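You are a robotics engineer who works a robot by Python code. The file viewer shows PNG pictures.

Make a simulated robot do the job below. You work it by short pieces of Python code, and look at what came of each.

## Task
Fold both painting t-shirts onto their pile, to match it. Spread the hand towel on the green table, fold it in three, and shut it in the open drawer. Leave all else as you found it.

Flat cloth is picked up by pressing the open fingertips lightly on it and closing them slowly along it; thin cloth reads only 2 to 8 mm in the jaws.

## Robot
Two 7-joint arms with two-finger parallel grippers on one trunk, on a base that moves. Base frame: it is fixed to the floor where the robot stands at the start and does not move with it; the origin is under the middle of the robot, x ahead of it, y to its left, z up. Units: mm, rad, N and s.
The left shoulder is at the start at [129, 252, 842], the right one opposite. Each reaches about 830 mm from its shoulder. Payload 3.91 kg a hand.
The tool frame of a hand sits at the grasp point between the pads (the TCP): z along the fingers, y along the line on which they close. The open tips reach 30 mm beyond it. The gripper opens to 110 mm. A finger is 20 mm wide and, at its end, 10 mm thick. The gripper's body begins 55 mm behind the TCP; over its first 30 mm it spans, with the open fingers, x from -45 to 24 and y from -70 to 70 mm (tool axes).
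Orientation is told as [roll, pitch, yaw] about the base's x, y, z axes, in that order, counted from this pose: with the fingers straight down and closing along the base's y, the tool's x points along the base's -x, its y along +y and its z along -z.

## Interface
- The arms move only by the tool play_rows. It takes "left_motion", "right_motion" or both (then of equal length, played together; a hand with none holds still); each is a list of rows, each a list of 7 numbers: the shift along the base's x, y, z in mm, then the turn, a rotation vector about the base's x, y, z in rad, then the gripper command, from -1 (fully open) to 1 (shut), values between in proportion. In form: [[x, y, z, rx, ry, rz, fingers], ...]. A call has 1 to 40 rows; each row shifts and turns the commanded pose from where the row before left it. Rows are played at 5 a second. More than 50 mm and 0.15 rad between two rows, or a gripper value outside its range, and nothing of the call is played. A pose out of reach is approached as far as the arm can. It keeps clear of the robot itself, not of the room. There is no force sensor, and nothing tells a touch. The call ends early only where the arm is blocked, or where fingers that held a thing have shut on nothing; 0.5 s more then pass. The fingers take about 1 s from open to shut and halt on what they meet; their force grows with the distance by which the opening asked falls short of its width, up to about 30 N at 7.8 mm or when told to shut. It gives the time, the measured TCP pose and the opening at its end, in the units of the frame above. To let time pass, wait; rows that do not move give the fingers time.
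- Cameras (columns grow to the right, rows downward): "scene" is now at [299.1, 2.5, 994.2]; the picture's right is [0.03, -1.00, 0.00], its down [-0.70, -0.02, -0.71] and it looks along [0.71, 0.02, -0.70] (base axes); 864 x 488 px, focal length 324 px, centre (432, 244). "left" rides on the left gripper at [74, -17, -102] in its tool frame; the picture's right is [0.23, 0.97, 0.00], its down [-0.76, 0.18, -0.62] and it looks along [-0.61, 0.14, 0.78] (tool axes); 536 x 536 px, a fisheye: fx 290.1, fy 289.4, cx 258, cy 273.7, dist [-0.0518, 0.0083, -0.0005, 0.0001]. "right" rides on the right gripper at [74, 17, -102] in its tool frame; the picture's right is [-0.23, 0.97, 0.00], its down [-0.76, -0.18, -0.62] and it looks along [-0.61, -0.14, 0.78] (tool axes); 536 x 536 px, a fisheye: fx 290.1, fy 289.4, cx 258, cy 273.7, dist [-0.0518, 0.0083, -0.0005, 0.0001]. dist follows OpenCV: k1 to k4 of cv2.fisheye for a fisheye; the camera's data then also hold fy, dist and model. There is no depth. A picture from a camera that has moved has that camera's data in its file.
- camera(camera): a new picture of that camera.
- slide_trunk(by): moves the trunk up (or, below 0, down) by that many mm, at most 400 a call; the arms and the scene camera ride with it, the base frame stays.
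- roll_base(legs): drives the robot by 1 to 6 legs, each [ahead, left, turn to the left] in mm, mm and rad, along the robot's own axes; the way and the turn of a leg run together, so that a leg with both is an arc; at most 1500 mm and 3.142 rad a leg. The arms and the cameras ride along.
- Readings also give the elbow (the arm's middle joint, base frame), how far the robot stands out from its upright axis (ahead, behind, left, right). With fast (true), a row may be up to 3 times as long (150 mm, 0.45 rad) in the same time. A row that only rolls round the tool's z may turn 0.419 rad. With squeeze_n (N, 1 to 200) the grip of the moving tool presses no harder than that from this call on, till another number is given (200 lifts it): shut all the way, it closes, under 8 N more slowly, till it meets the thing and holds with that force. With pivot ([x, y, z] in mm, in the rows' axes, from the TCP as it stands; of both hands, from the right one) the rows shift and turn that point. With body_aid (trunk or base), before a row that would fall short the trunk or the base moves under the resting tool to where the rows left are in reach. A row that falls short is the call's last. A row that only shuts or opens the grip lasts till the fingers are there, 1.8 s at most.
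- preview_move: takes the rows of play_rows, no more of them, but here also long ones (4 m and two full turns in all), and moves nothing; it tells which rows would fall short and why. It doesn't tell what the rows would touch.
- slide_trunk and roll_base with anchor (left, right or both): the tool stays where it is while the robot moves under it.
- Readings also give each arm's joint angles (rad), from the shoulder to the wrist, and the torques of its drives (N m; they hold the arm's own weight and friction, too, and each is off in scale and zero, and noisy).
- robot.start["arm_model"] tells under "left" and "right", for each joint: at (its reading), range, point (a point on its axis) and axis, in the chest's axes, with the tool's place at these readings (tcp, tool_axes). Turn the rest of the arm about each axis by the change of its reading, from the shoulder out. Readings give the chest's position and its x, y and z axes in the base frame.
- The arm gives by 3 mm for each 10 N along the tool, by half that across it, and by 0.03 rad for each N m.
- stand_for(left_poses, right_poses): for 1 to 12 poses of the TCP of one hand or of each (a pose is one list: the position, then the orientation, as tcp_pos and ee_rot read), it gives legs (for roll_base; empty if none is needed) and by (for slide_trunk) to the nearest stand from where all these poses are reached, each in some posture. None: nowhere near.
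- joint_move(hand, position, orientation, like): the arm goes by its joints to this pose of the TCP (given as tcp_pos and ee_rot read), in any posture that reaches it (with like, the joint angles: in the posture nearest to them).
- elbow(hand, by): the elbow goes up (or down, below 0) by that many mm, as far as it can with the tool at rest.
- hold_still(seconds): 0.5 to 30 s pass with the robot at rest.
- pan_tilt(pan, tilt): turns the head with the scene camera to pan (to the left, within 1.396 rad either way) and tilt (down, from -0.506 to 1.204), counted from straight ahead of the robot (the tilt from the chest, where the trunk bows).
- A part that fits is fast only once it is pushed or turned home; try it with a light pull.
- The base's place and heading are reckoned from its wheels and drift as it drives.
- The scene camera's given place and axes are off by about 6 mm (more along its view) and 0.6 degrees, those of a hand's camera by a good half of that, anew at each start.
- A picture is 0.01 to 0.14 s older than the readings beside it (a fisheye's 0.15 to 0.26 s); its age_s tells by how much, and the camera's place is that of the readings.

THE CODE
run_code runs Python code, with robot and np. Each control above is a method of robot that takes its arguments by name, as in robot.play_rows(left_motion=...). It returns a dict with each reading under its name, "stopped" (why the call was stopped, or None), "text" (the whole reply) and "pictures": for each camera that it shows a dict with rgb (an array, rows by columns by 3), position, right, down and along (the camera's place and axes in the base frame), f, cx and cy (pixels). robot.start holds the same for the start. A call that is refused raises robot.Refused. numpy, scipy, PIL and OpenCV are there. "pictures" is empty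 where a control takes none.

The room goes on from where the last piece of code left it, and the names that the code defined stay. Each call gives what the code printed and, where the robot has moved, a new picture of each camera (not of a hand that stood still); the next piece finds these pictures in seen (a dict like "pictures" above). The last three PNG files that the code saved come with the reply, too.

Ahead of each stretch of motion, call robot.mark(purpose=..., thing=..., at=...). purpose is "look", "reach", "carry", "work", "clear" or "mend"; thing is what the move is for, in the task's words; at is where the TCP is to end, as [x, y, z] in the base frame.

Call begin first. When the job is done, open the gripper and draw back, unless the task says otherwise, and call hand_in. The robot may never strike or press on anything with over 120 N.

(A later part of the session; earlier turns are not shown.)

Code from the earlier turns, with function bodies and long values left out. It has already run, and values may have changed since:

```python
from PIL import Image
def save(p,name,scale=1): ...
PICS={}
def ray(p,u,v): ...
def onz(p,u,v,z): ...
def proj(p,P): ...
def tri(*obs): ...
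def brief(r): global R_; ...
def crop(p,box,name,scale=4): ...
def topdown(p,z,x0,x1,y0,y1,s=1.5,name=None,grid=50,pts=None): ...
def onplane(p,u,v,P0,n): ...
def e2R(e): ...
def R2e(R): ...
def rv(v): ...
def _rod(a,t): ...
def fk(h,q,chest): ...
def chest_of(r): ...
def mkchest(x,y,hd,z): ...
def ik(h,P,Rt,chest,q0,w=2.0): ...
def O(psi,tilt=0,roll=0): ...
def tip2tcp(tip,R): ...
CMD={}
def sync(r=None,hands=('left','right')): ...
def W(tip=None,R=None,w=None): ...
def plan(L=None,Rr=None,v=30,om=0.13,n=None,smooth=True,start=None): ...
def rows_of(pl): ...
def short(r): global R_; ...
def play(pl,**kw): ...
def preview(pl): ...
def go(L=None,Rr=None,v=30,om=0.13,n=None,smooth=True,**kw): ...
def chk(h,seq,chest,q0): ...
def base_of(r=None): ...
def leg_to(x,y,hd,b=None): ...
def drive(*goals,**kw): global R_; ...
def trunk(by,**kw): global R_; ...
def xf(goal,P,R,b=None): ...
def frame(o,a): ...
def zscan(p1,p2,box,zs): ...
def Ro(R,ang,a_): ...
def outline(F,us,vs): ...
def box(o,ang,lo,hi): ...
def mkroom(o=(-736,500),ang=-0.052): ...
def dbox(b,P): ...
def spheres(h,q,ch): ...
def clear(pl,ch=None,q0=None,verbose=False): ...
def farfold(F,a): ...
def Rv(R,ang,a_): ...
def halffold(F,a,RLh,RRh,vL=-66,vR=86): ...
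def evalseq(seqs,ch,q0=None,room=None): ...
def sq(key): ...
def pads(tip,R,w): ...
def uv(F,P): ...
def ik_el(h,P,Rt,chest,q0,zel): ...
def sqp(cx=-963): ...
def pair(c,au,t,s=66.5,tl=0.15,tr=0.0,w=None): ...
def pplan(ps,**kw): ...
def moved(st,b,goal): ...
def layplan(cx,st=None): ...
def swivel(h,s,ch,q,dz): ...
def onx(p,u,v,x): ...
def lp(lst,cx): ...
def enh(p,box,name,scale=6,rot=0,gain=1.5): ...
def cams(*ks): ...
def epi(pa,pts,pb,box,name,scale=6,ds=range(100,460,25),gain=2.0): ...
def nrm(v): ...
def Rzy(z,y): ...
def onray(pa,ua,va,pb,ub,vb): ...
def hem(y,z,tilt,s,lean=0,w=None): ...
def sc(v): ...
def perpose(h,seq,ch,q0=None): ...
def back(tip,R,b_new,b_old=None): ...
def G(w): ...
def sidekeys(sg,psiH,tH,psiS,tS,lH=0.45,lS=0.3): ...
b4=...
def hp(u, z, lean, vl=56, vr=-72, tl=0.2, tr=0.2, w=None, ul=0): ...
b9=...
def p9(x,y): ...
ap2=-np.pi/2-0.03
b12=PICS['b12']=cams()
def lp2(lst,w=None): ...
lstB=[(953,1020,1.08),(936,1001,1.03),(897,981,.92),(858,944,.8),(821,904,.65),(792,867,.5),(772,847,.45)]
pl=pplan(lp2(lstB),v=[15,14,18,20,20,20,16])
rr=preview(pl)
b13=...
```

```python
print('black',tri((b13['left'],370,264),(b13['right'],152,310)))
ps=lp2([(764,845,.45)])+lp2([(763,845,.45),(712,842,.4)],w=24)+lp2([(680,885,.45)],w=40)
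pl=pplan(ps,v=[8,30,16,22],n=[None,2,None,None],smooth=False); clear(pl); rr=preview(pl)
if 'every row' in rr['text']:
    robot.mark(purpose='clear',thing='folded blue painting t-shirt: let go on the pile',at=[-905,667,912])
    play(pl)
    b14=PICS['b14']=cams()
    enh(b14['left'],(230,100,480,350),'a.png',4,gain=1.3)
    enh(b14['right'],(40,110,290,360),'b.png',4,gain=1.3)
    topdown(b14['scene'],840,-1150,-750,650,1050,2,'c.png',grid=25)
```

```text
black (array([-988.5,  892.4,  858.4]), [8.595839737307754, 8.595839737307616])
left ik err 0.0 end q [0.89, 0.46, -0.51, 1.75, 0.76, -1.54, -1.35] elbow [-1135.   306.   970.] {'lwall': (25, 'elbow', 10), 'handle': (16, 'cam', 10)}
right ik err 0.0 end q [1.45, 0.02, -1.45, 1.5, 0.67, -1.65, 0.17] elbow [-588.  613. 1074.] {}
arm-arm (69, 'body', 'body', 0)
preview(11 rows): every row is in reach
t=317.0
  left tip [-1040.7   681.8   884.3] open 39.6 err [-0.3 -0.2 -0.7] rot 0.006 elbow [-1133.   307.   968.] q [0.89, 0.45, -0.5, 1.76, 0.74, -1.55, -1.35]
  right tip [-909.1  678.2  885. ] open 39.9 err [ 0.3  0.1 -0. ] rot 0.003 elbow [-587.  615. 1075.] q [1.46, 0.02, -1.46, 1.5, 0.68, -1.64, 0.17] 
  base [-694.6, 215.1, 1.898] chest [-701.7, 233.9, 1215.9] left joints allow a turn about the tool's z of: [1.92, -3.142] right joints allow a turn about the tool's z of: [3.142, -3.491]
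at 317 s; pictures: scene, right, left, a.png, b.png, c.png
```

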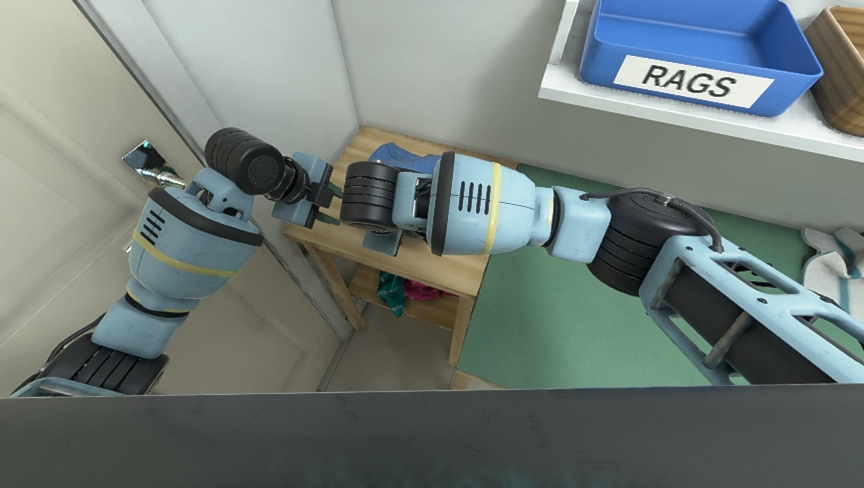

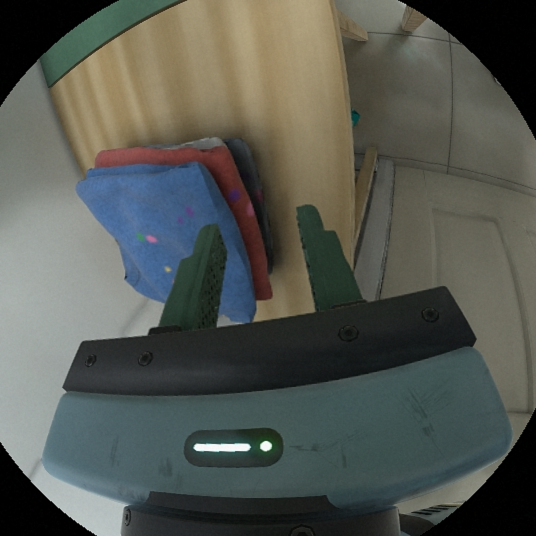

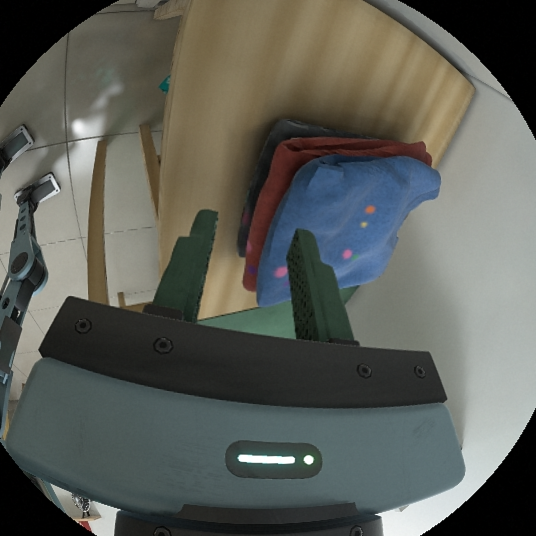

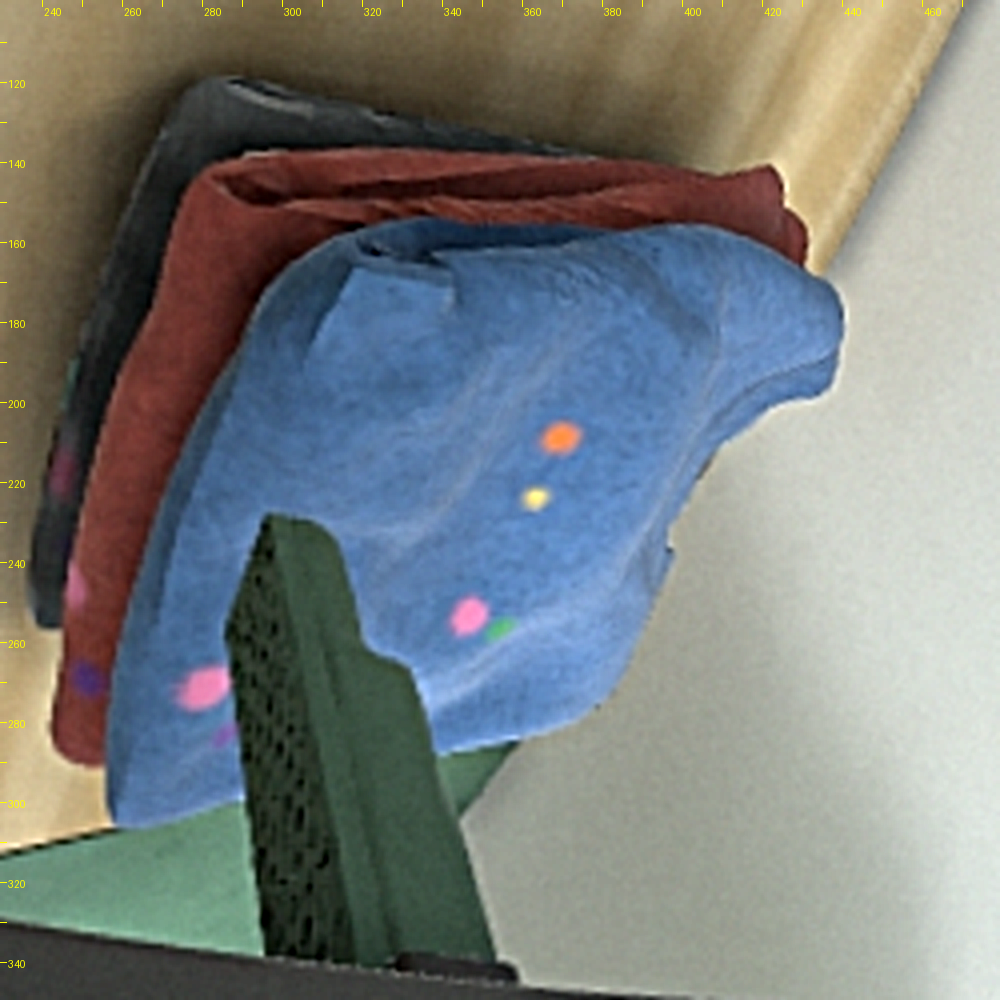

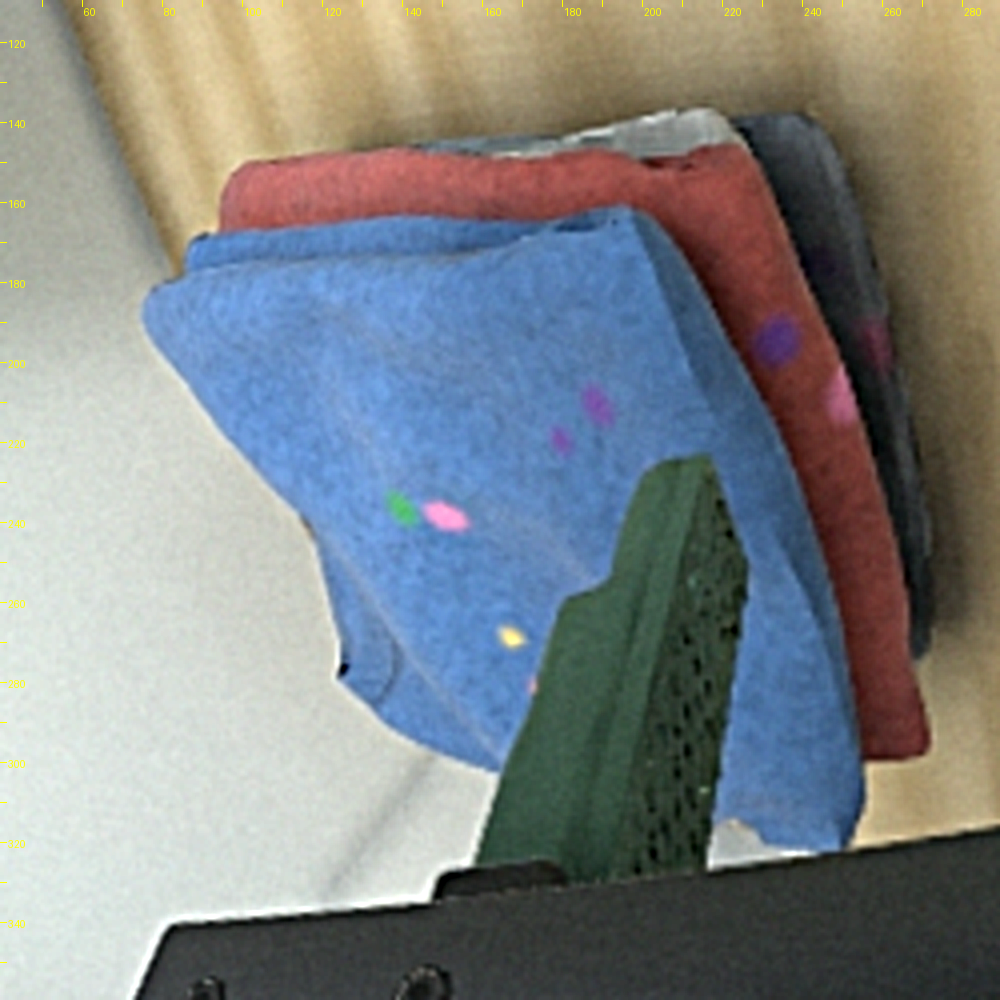

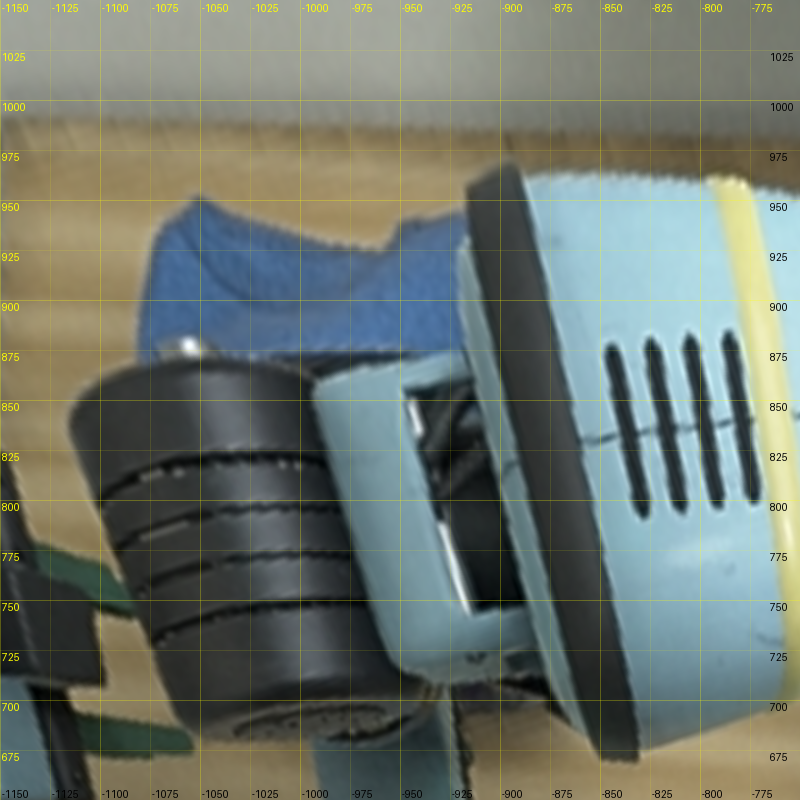

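```python
for nm,a,b in [('near L',(312,162),(252,320)),('near R',(258,305),(200,162)),('yellow',(363,224),(167,269)),('pink',(347,253),(151,238)),('green',(354,256),(140,236)),('purple',(285,283),(189,211)),('neckL',(437,197),(124,279)),('sh R',(378,277),(76,186)),('red nL',(281,143),(271,297)),('red nR',(245,288),(227,147)),('red pink',(248,246),(249,208)),('blk pink',(245,218),(259,196)),('blk nL',(277,121),(271,272)),('blk nR',(238,255),(243,140))]:
    print(nm,tri((b14['left'],*a),(b14['right'],*b)))
```

```text
near L (array([-1058.1,   741.7,   843.9]), [5.004277776026767, 5.00427777602689])
near R (array([-884.8,  739.5,  836.6]), [1.5358543585864766, 1.5358543585864664])
yellow (array([-994.2,  827.6,  845.4]), [4.551780759731016, 4.551780759731095])
pink (array([-952.8,  827.9,  844.1]), [3.7892986902752557, 3.7892986902754195])
green (array([-948.2,  839.7,  846.7]), [4.205322011101861, 4.205322011101585])
purple (array([-922.6,  760.4,  843.4]), [3.760724669523918, 3.7607246695239644])
neckL (array([-1031. ,   944.4,   845.7]), [3.8070740525085074, 3.807074052508458])
sh R (array([-879.3,  935.5,  839.3]), [2.3731329331610267, 2.373132933161422])
red nL (array([-1057.2,   733.8,   810.9]), [4.271364820863253, 4.2713648208633685])
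red nR (array([-885.3,  733.1,  810.4]), [0.08565589437588478, 0.08565589437611185])
red pink (array([-945.2,  730.3,  806. ]), [3.3749822128066698, 3.3749822128067266])
blk pink (array([-953. ,  738.7,  772.1]), [2.939697219851395, 2.9396972198517703])
blk nL (array([-1061.3,   751.5,   769.4]), [5.139247180001023, 5.1392471800008845])
blk nR (array([-893.9,  741.2,  768.4]), [1.9492324592301953, 1.9492324592299257])
at 317 s; pictures: none, as the robot has not moved
```

```python
BT=(10,235,1.5)
qe={h:np.array(R_[h+'_joint angles']) for h in ('left','right')}
for f_ in (0.15,0.3,0.5,0.75,1):
    bb=base_of()*(1-f_)+np.array(BT)*f_; s2=moved(CMD,base_of(),bb)
    clear({h:[(s2[h]['p'],s2[h]['R'],0)] for h in s2},mkchest(*bb,1216),qe)
topdown(b9['scene'],770,-200,300,650,1100,2,'a.png',grid=25)
enh(b4['scene'],(470,80,650,190),'b.png',6,gain=1.0)
```

```text
left ik err 0.0 end q [0.89, 0.46, -0.5, 1.77, 0.75, -1.55, -1.35] elbow [-1022.   337.   966.] {}
right ik err 0.0 end q [1.46, 0.02, -1.46, 1.52, 0.68, -1.66, 0.18] elbow [-459.  615. 1074.] {}
arm-arm (69, 'body', 'body', 0)
left ik err 0.0 end q [0.89, 0.46, -0.5, 1.77, 0.75, -1.55, -1.35] elbow [-909.  366.  966.] {}
right ik err 0.0 end q [1.46, 0.02, -1.46, 1.52, 0.68, -1.66, 0.18] elbow [-330.  609. 1074.] {}
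arm-arm (69, 'body', 'body', 0)
left ik err 0.0 end q [0.89, 0.46, -0.5, 1.77, 0.75, -1.55, -1.35] elbow [-755.  403.  966.] {}
right ik err 0.0 end q [1.46, 0.02, -1.46, 1.52, 0.68, -1.66, 0.18] elbow [-158.  600. 1074.] {}
arm-arm (69, 'body', 'body', 0)
left ik err 0.0 end q [0.89, 0.46, -0.5, 1.77, 0.75, -1.55, -1.35] elbow [-559.  448.  966.] {'shelf': (33, 'wrist', 0)}
right ik err 0.0 end q [1.46, 0.02, -1.46, 1.52, 0.68, -1.66, 0.18] elbow [  54.  585. 1074.] {}
arm-arm (69, 'body', 'body', 0)
left ik err 0.0 end q [0.89, 0.46, -0.5, 1.77, 0.75, -1.55, -1.35] elbow [-359.  491.  966.] {'shelf': (-3, 'wrist', 0)}
right ik err 0.0 end q [1.46, 0.02, -1.46, 1.52, 0.68, -1.66, 0.18] elbow [ 265.  566. 1074.] {'shelf': (60, 'wrist', 0)}
arm-arm (69, 'body', 'body', 0)
at 317 s; pictures: a.png, b.png
```

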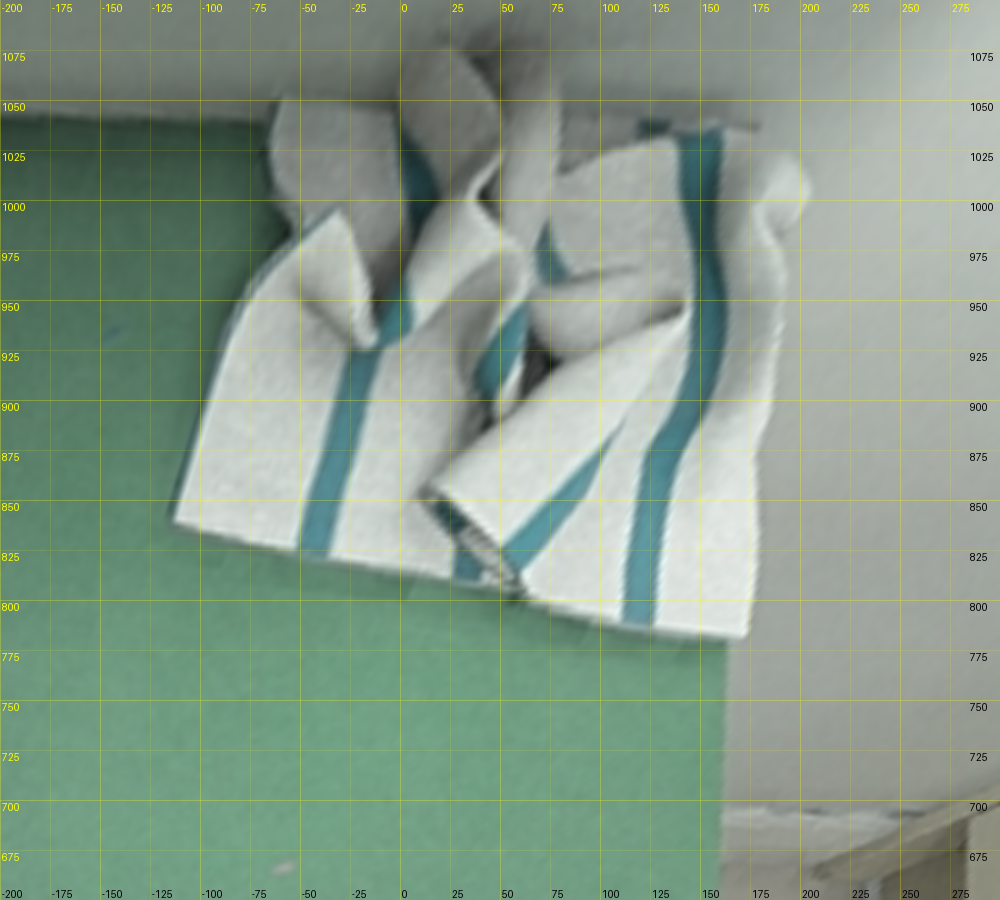

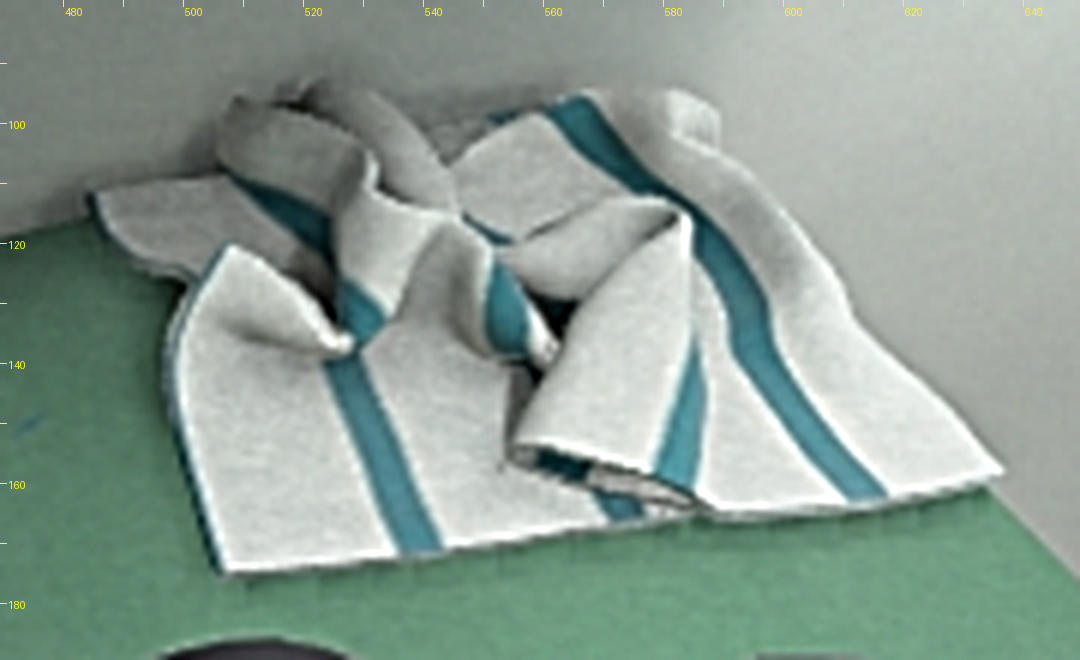

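```python
Image.fromarray(robot.start['pictures']['scene']['rgb']).save('a.png')
Image.fromarray(PICS['A']['scene']['rgb']).save('b.png')
Image.fromarray(np.hstack([robot.start['pictures']['left']['rgb'],robot.start['pictures']['right']['rgb']])).save('c.png')
```

```text
at 317 s; pictures: a.png, b.png, c.png
```

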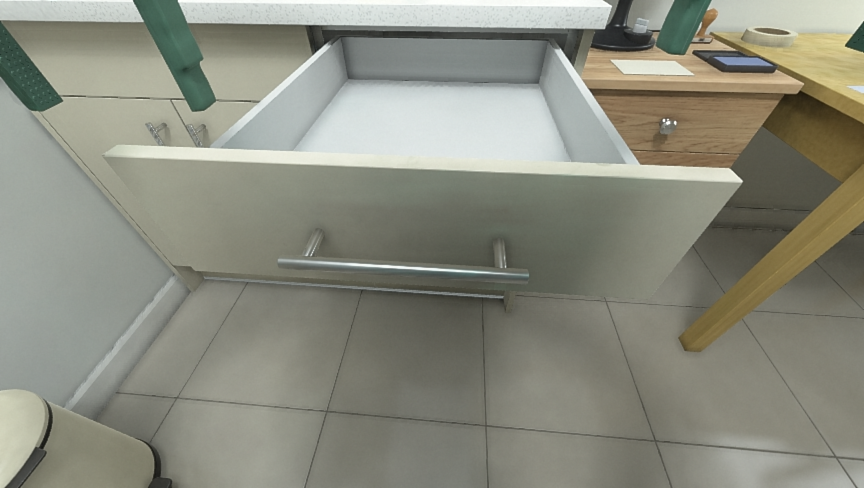

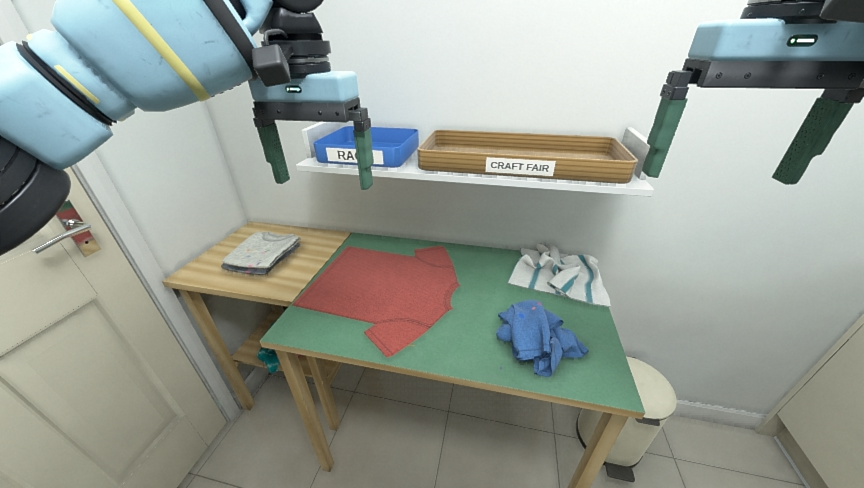

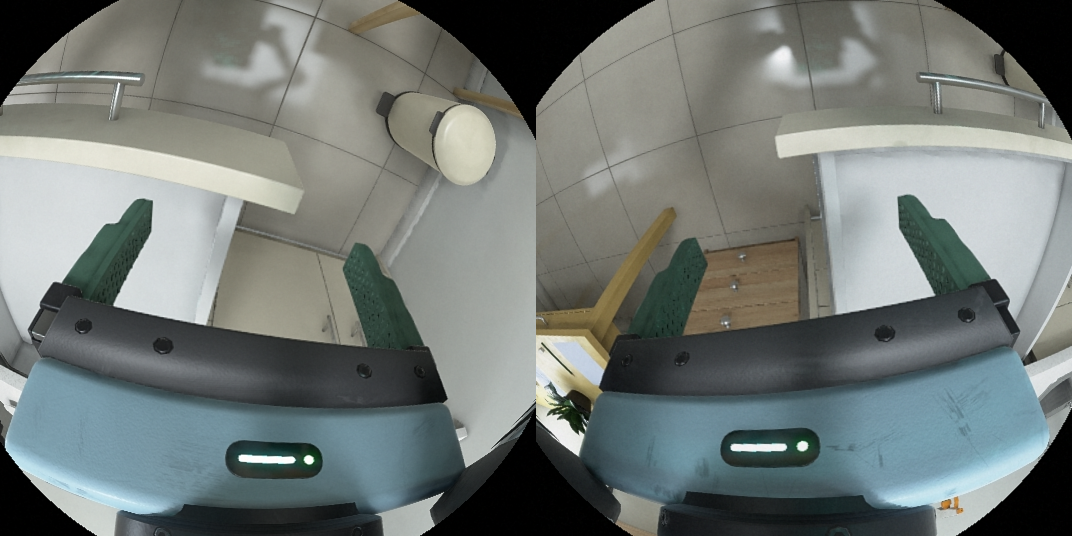

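```python
BT=(-55,190,1.52)
for f_ in (0.75,1):
    bb=base_of()*(1-f_)+np.array(BT)*f_; s2=moved(CMD,base_of(),bb)
    clear({h:[(s2[h]['p'],s2[h]['R'],0)] for h in s2},mkchest(*bb,1216),qe)
robot.mark(purpose='reach',thing='hand towel: its two near corners',at=[155,790,800])
drive(BT)
T0=PICS['T0']=cams()
topdown(T0['scene'],770,-200,300,650,1100,2,'a.png',grid=25)
```

```text
left ik err 0.0 end q [0.89, 0.46, -0.5, 1.77, 0.75, -1.55, -1.35] elbow [-611.  408.  966.] {}
right ik err 0.0 end q [1.46, 0.02, -1.46, 1.52, 0.68, -1.66, 0.18] elbow [   0.  554. 1074.] {}
arm-arm (69, 'body', 'body', 0)
left ik err 0.0 end q [0.89, 0.46, -0.5, 1.77, 0.75, -1.55, -1.35] elbow [-429.  438.  966.] {'shelf': (46, 'wrist', 0)}
right ik err 0.0 end q [1.46, 0.02, -1.46, 1.52, 0.68, -1.66, 0.18] elbow [ 193.  526. 1074.] {}
arm-arm (69, 'body', 'body', 0)
t=323.0
  left tip [-189.5  751.9  884.5] open 39.6 err [0. 0. 0.] rot 0.000 elbow [-414.  438.  968.] q [0.89, 0.45, -0.5, 1.76, 0.74, -1.55, -1.35]
  right tip [-69.2 699.8 884.8] open 39.9 err [0. 0. 0.] rot 0.000 elbow [ 207.  521. 1075.] q [1.46, 0.02, -1.46, 1.5, 0.68, -1.64, 0.17] 
  base [-42.8, 192.7, 1.523] chest [-41.4, 210.2, 1216.3]
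at 323 s; pictures: scene, right, left, a.png
```

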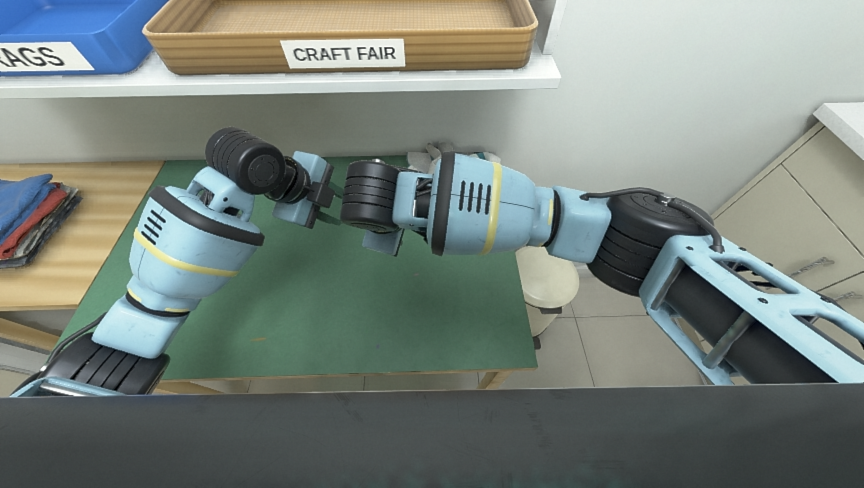

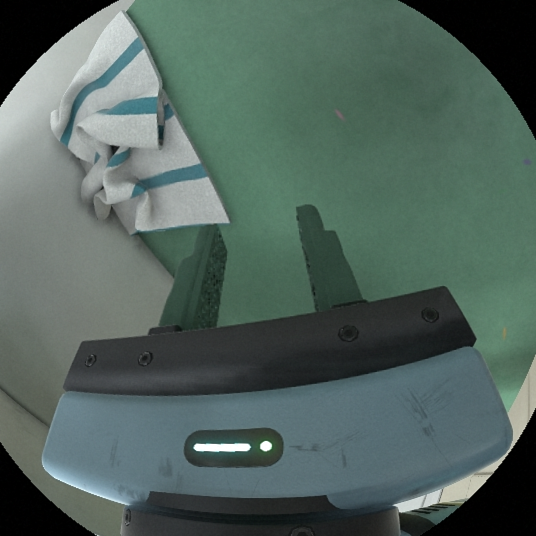

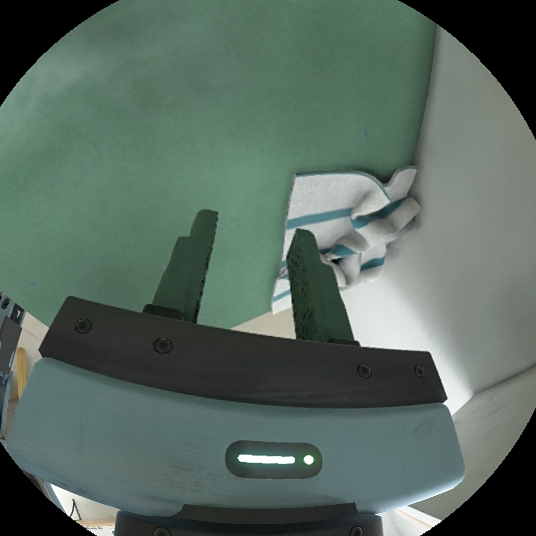

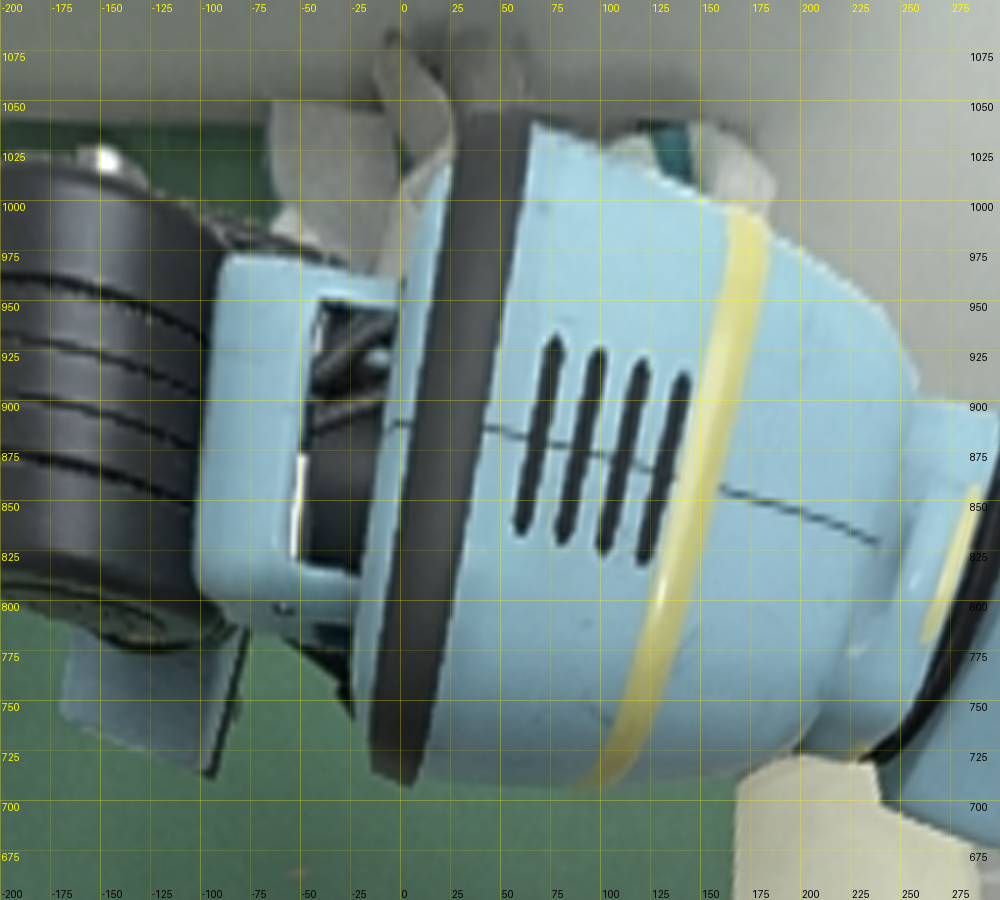

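```python
print('nl',tri((T0['left'],295,174),(T0['right'],229,222)),onz(T0['left'],295,174,768),onz(T0['right'],229,222,768))
print('nr',tri((T0['left'],273,313),(T0['right'],123,12)),onz(T0['left'],273,313,768),onz(T0['right'],123,12,768))
print('fl',tri((T0['left'],415,167),(T0['right'],131,233)))
print('table corner',onz(T0['scene'],537,368,764.5),onz(T0['scene'],516,256,764.5),onz(T0['scene'],162,380,764.5))
topdown(T0['right'],768,-200,250,680,1080,2.2,'a.png',grid=25)
topdown(T0['left'],768,-200,250,680,1080,2.2,'b.png',grid=25)
enh(T0['right'],(40,0,250,245),'c.png',4,gain=1.0)
```

```text
nl (array([-106.2,  842.3,  757.7]), [4.285372834523177, 4.285372834522982]) [-118.4  832.9  768. ] [-101.9  837.4  768. ]
nr (array([184.3, 780.1, 752.3]), [0.45231365532966883, 0.45231365532991963]) [152.3 776.8 768. ] [170.6 767.9 768. ]
fl (array([ -48.7, 1055.5,  755.6]), [3.4315514235311317, 3.4315514235313165])
table corner [161.5 463.6 764.5] [170.7 700.2 764.5] [-503.5  479.2  764.5]
at 323 s; pictures: a.png, b.png, c.png
```

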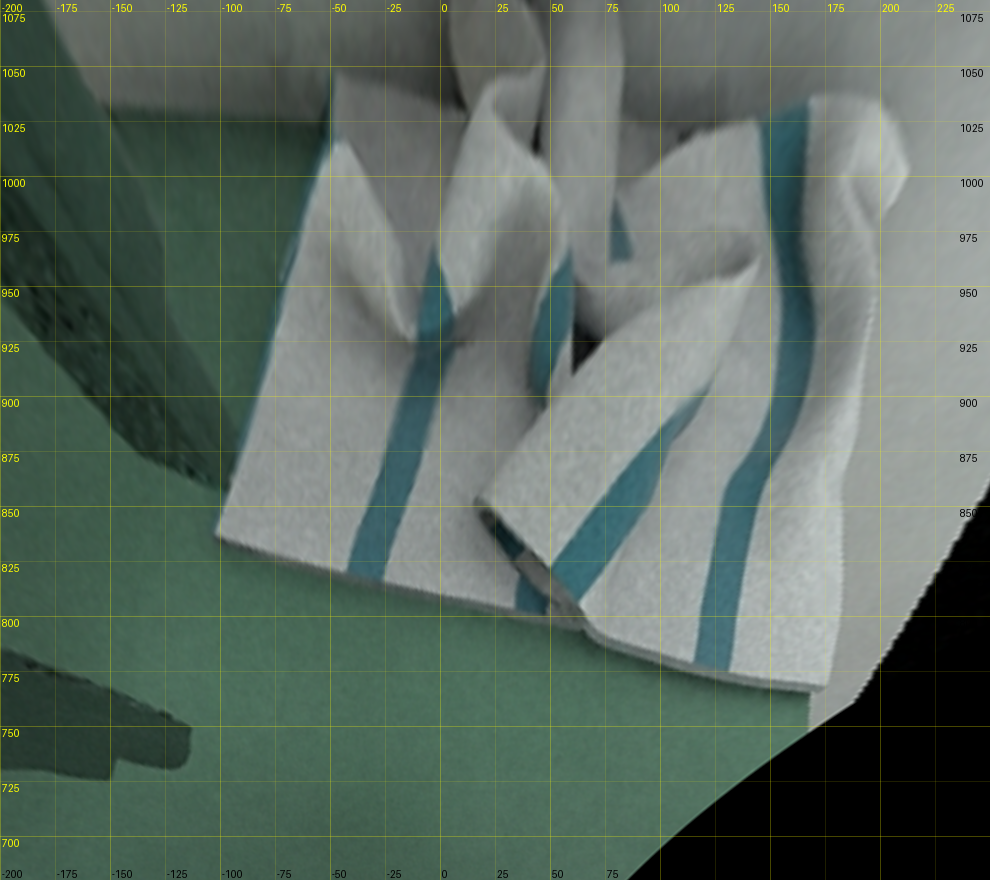

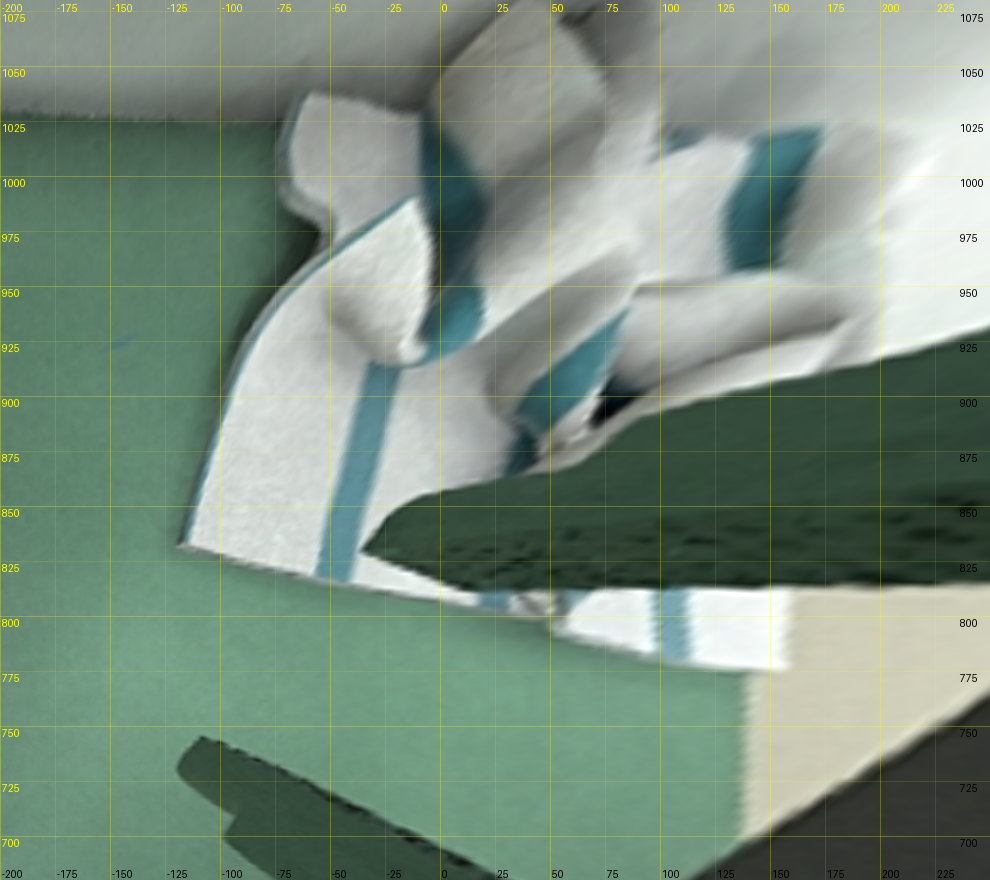

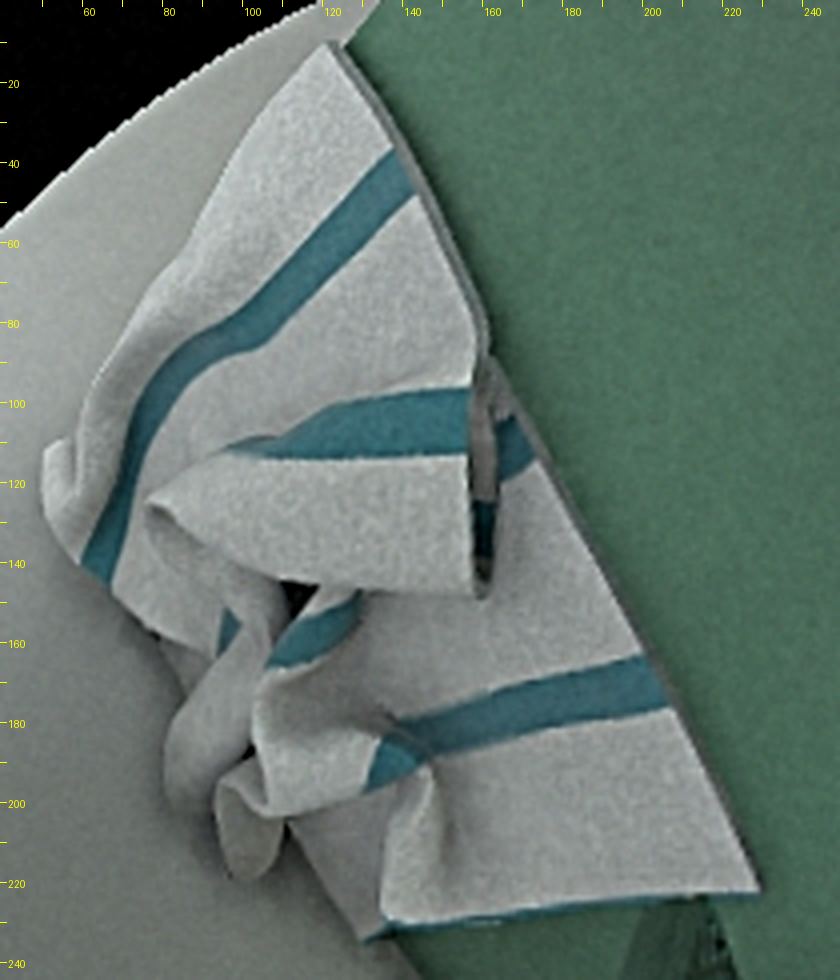

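```python
RTl=O(-0.22,0.14); RTr=O(np.pi-0.16,0.14)
tl_=np.array([-85.,847,765]); tr_=np.array([151.,787,765])
robot.mark(purpose='reach',thing='hand towel: its two near corners',at=list(tr_+[0,0,30]))
trunk(-75)
pl=plan([W((-135,790,803),Rv(O(-0.3,0.15),0.25,-np.pi/2),42),W(tl_+[0,0,30],Rv(RTl,0.06,-np.pi/2),42)],[W((50,735,806),Rv(O(np.pi-0.28,0.12),0.22,-np.pi/2),42),W(tr_+[0,0,30],Rv(RTr,0.06,-np.pi/2),42)],v=36)
clear(pl); rr=preview(pl)
if 'every row' in rr['text']:
    play(pl)
    T1=PICS['T1']=cams()
    topdown(T1['left'],768,-170,10,770,930,4,'a.png',grid=20,pts=pads(tl_,RTl,42))
    topdown(T1['right'],768,50,230,710,870,4,'b.png',grid=20,pts=pads(tr_,RTr,42))
```

```text
t=324.5
  left tip [-189.2  751.7  810.6] open 39.6 err [0. 0. 0.] rot 0.000 elbow [-457.  464.  912.] q [1.11, 0.62, -0.67, 1.88, 0.86, -1.48, -1.18]
  right tip [-68.9 699.5 811.7] open 39.9 err [0. 0. 0.] rot 0.000 elbow [190. 506. 923.] q [1.36, -0.03, -1.17, 1.61, 0.36, -1.86, -0.03] 
  base [-42.6, 192.7, 1.523] chest [-39.2, 237.8, 1135.8]
left ik err 0.0 end q [1.57, 0.05, -0.8, 0.85, 0.82, -1.61, -1.2] elbow [-269.  574.  991.] {'shelf': (37, 'fore', 7)}
right ik err 0.0 end q [1.42, 0.38, -0.83, 1.33, 0.94, -1.67, -0.82] elbow [330. 504. 956.] {'shelf': (41, 'wrist', 6)}
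arm-arm (87, 'body', 'body', 0)
preview(8 rows): every row is in reach
t=326.7
  left tip [-85.  847.1 794.3] open 42.6 err [-0.   0.1 -0.7] rot 0.000 elbow [-268.  574.  992.] q [1.58, 0.05, -0.81, 0.84, 0.82, -1.61, -1.2]
  right tip [150.4 787.2 793.5] open 42.9 err [-0.7  0.1 -1.5] rot 0.005 elbow [329. 505. 956.] q [1.43, 0.38, -0.84, 1.33, 0.94, -1.67, -0.81] 
  base [-42.7, 192.7, 1.523] chest [-39.7, 237.7, 1135.8] left joints allow a turn about the tool's z of: [1.92, -4.538] right joints allow a turn about the tool's z of: [4.538, -2.269]
at 327 s; pictures: scene, right, left, a.png, b.png
```

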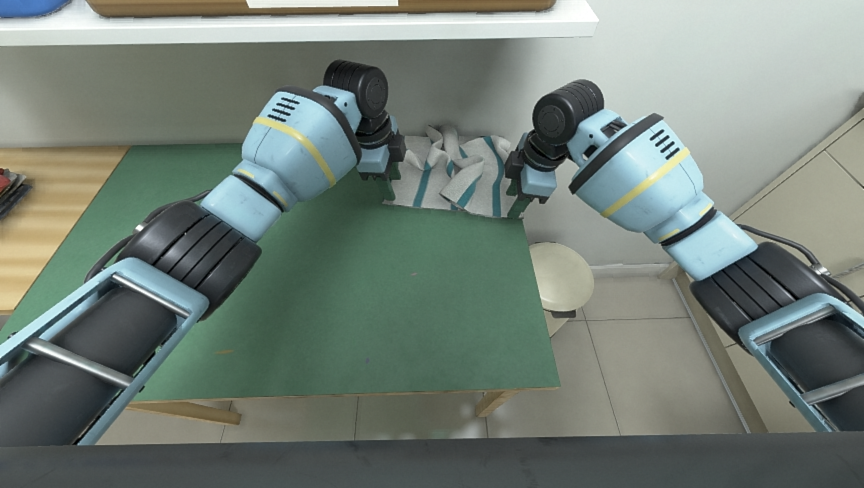

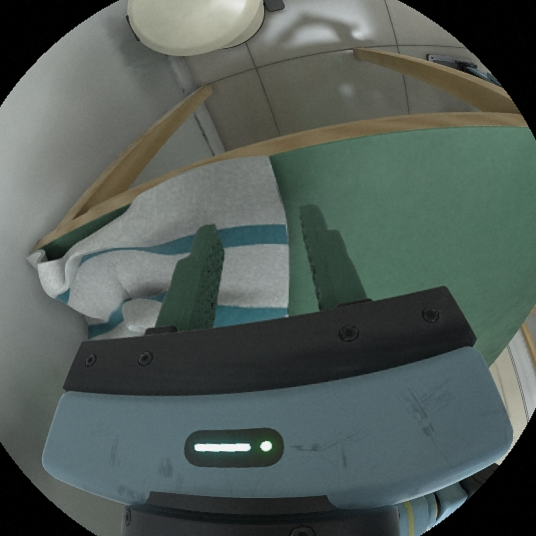

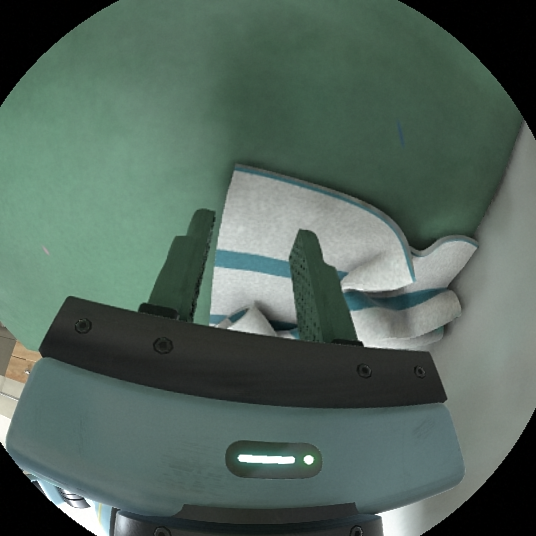

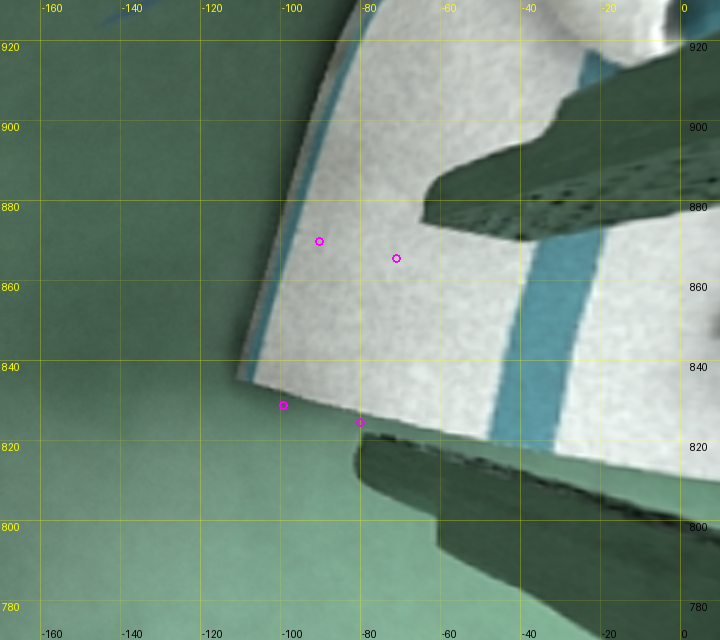

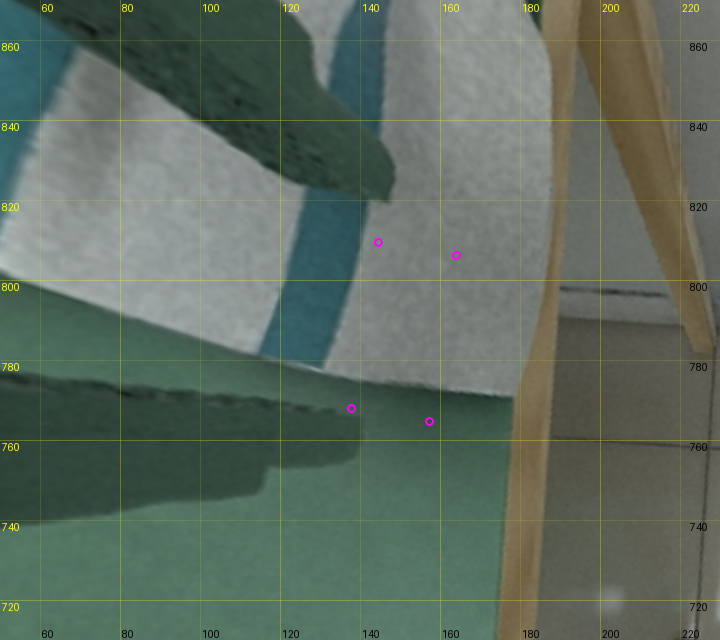

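```python
RTr=O(np.pi-0.12,0.14)
tl_=np.array([-88.,841,764.8]); tr_=np.array([157.,786,765.3])
robot.mark(purpose='reach',thing='hand towel: pinch its two near corners',at=list(tr_+[0,7,30]))
go([W(tl_+[0,0,10],RTl,38),W(tl_,RTl,38)],[W(tr_+[0,0,10],RTr,38),W(tr_,RTr,38)],v=[12,6])
eL=R_['left_tcp_pos'][2]-CMD['left']['p'][2]; eR=R_['right_tcp_pos'][2]-CMD['right']['p'][2]; print(eL,eR)
```

```text
t=328.0
  left tip [-87.8 840.9 764.8] open 39.9 err [ 0.3 -0.2 -0. ] rot 0.005 elbow [-257.  572.  990.] q [1.57, 0.02, -0.81, 0.72, 0.83, -1.57, -1.25]
  right tip [157.  786.6 765.5] open 37.0 err [-0.1  0.5  0.2] rot 0.004 elbow [321. 506. 954.] q [1.42, 0.35, -0.85, 1.22, 0.96, -1.65, -0.91] 
  base [-42.6, 192.7, 1.523] chest [-39.4, 237.5, 1135.8] left joints allow a turn about the tool's z of: [1.745, -4.538] right joints allow a turn about the tool's z of: [4.538, -2.094]
-0.0064798863792248085 0.19352011362093435
at 328 s; pictures: scene, right, left
```

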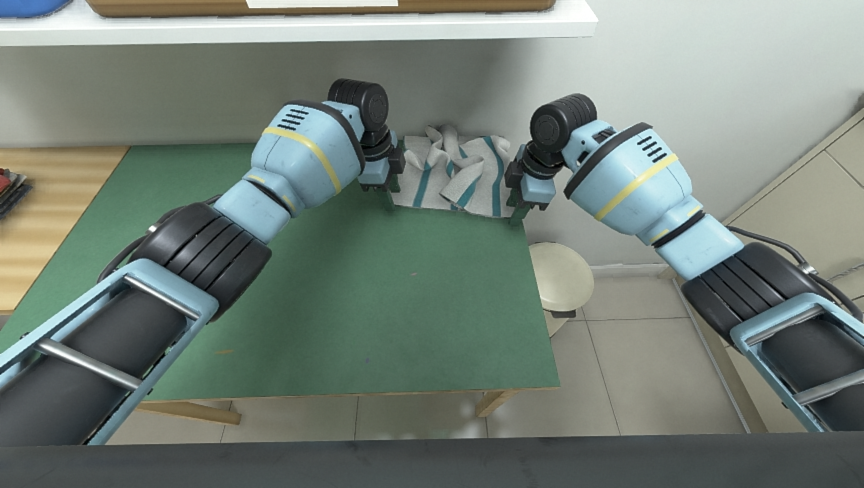

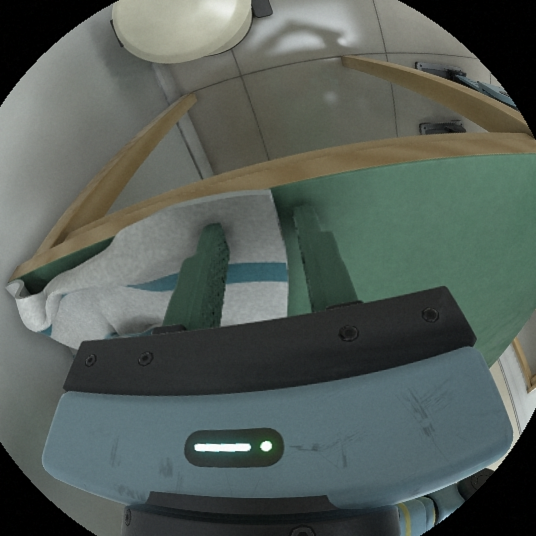

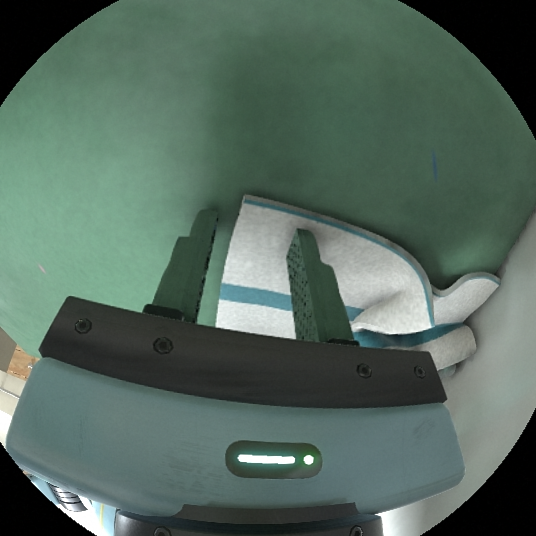

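```python
cL=RTl[:,1]*[1,1,0]; cL=cL/np.linalg.norm(cL); cR=-RTr[:,1]*[1,1,0]; cR=cR/np.linalg.norm(cR); print(cL,cR)
dz=np.array([0,0,-2.0])
r=go([W(tl_+dz,RTl,38),W(tl_+dz+cL*5,RTl,14),W(tl_+dz+cL*8,RTl,0),W()],[W(tr_+dz,RTr,38),W(tr_+dz+cR*5,RTr,14),W(tr_+dz+cR*8,RTr,0),W()],n=[1,5,1,1],smooth=False)
```

```text
[0.2 1.  0. ] [ 0.1  1.  -0. ]
t=330.0
  left tip [-86.5 848.2 764.5] open 5.0 err [-0.4 -0.6  1.7] rot 0.005 elbow [-245.  576. 1002.] q [1.61, -0.02, -0.8, 0.61, 0.83, -1.54, -1.3]
  right tip [158.3 794.3 765.8] open 3.3 err [0.3 0.4 2.5] rot 0.003 elbow [316. 511. 958.] q [1.44, 0.34, -0.85, 1.16, 0.96, -1.64, -0.94] 
  base [-42.6, 192.7, 1.523] chest [-39.7, 236.5, 1135.9] left joints allow a turn about the tool's z of: [1.745, -4.538] right joints allow a turn about the tool's z of: [4.538, -2.094]
at 330 s; pictures: scene, right, left
```

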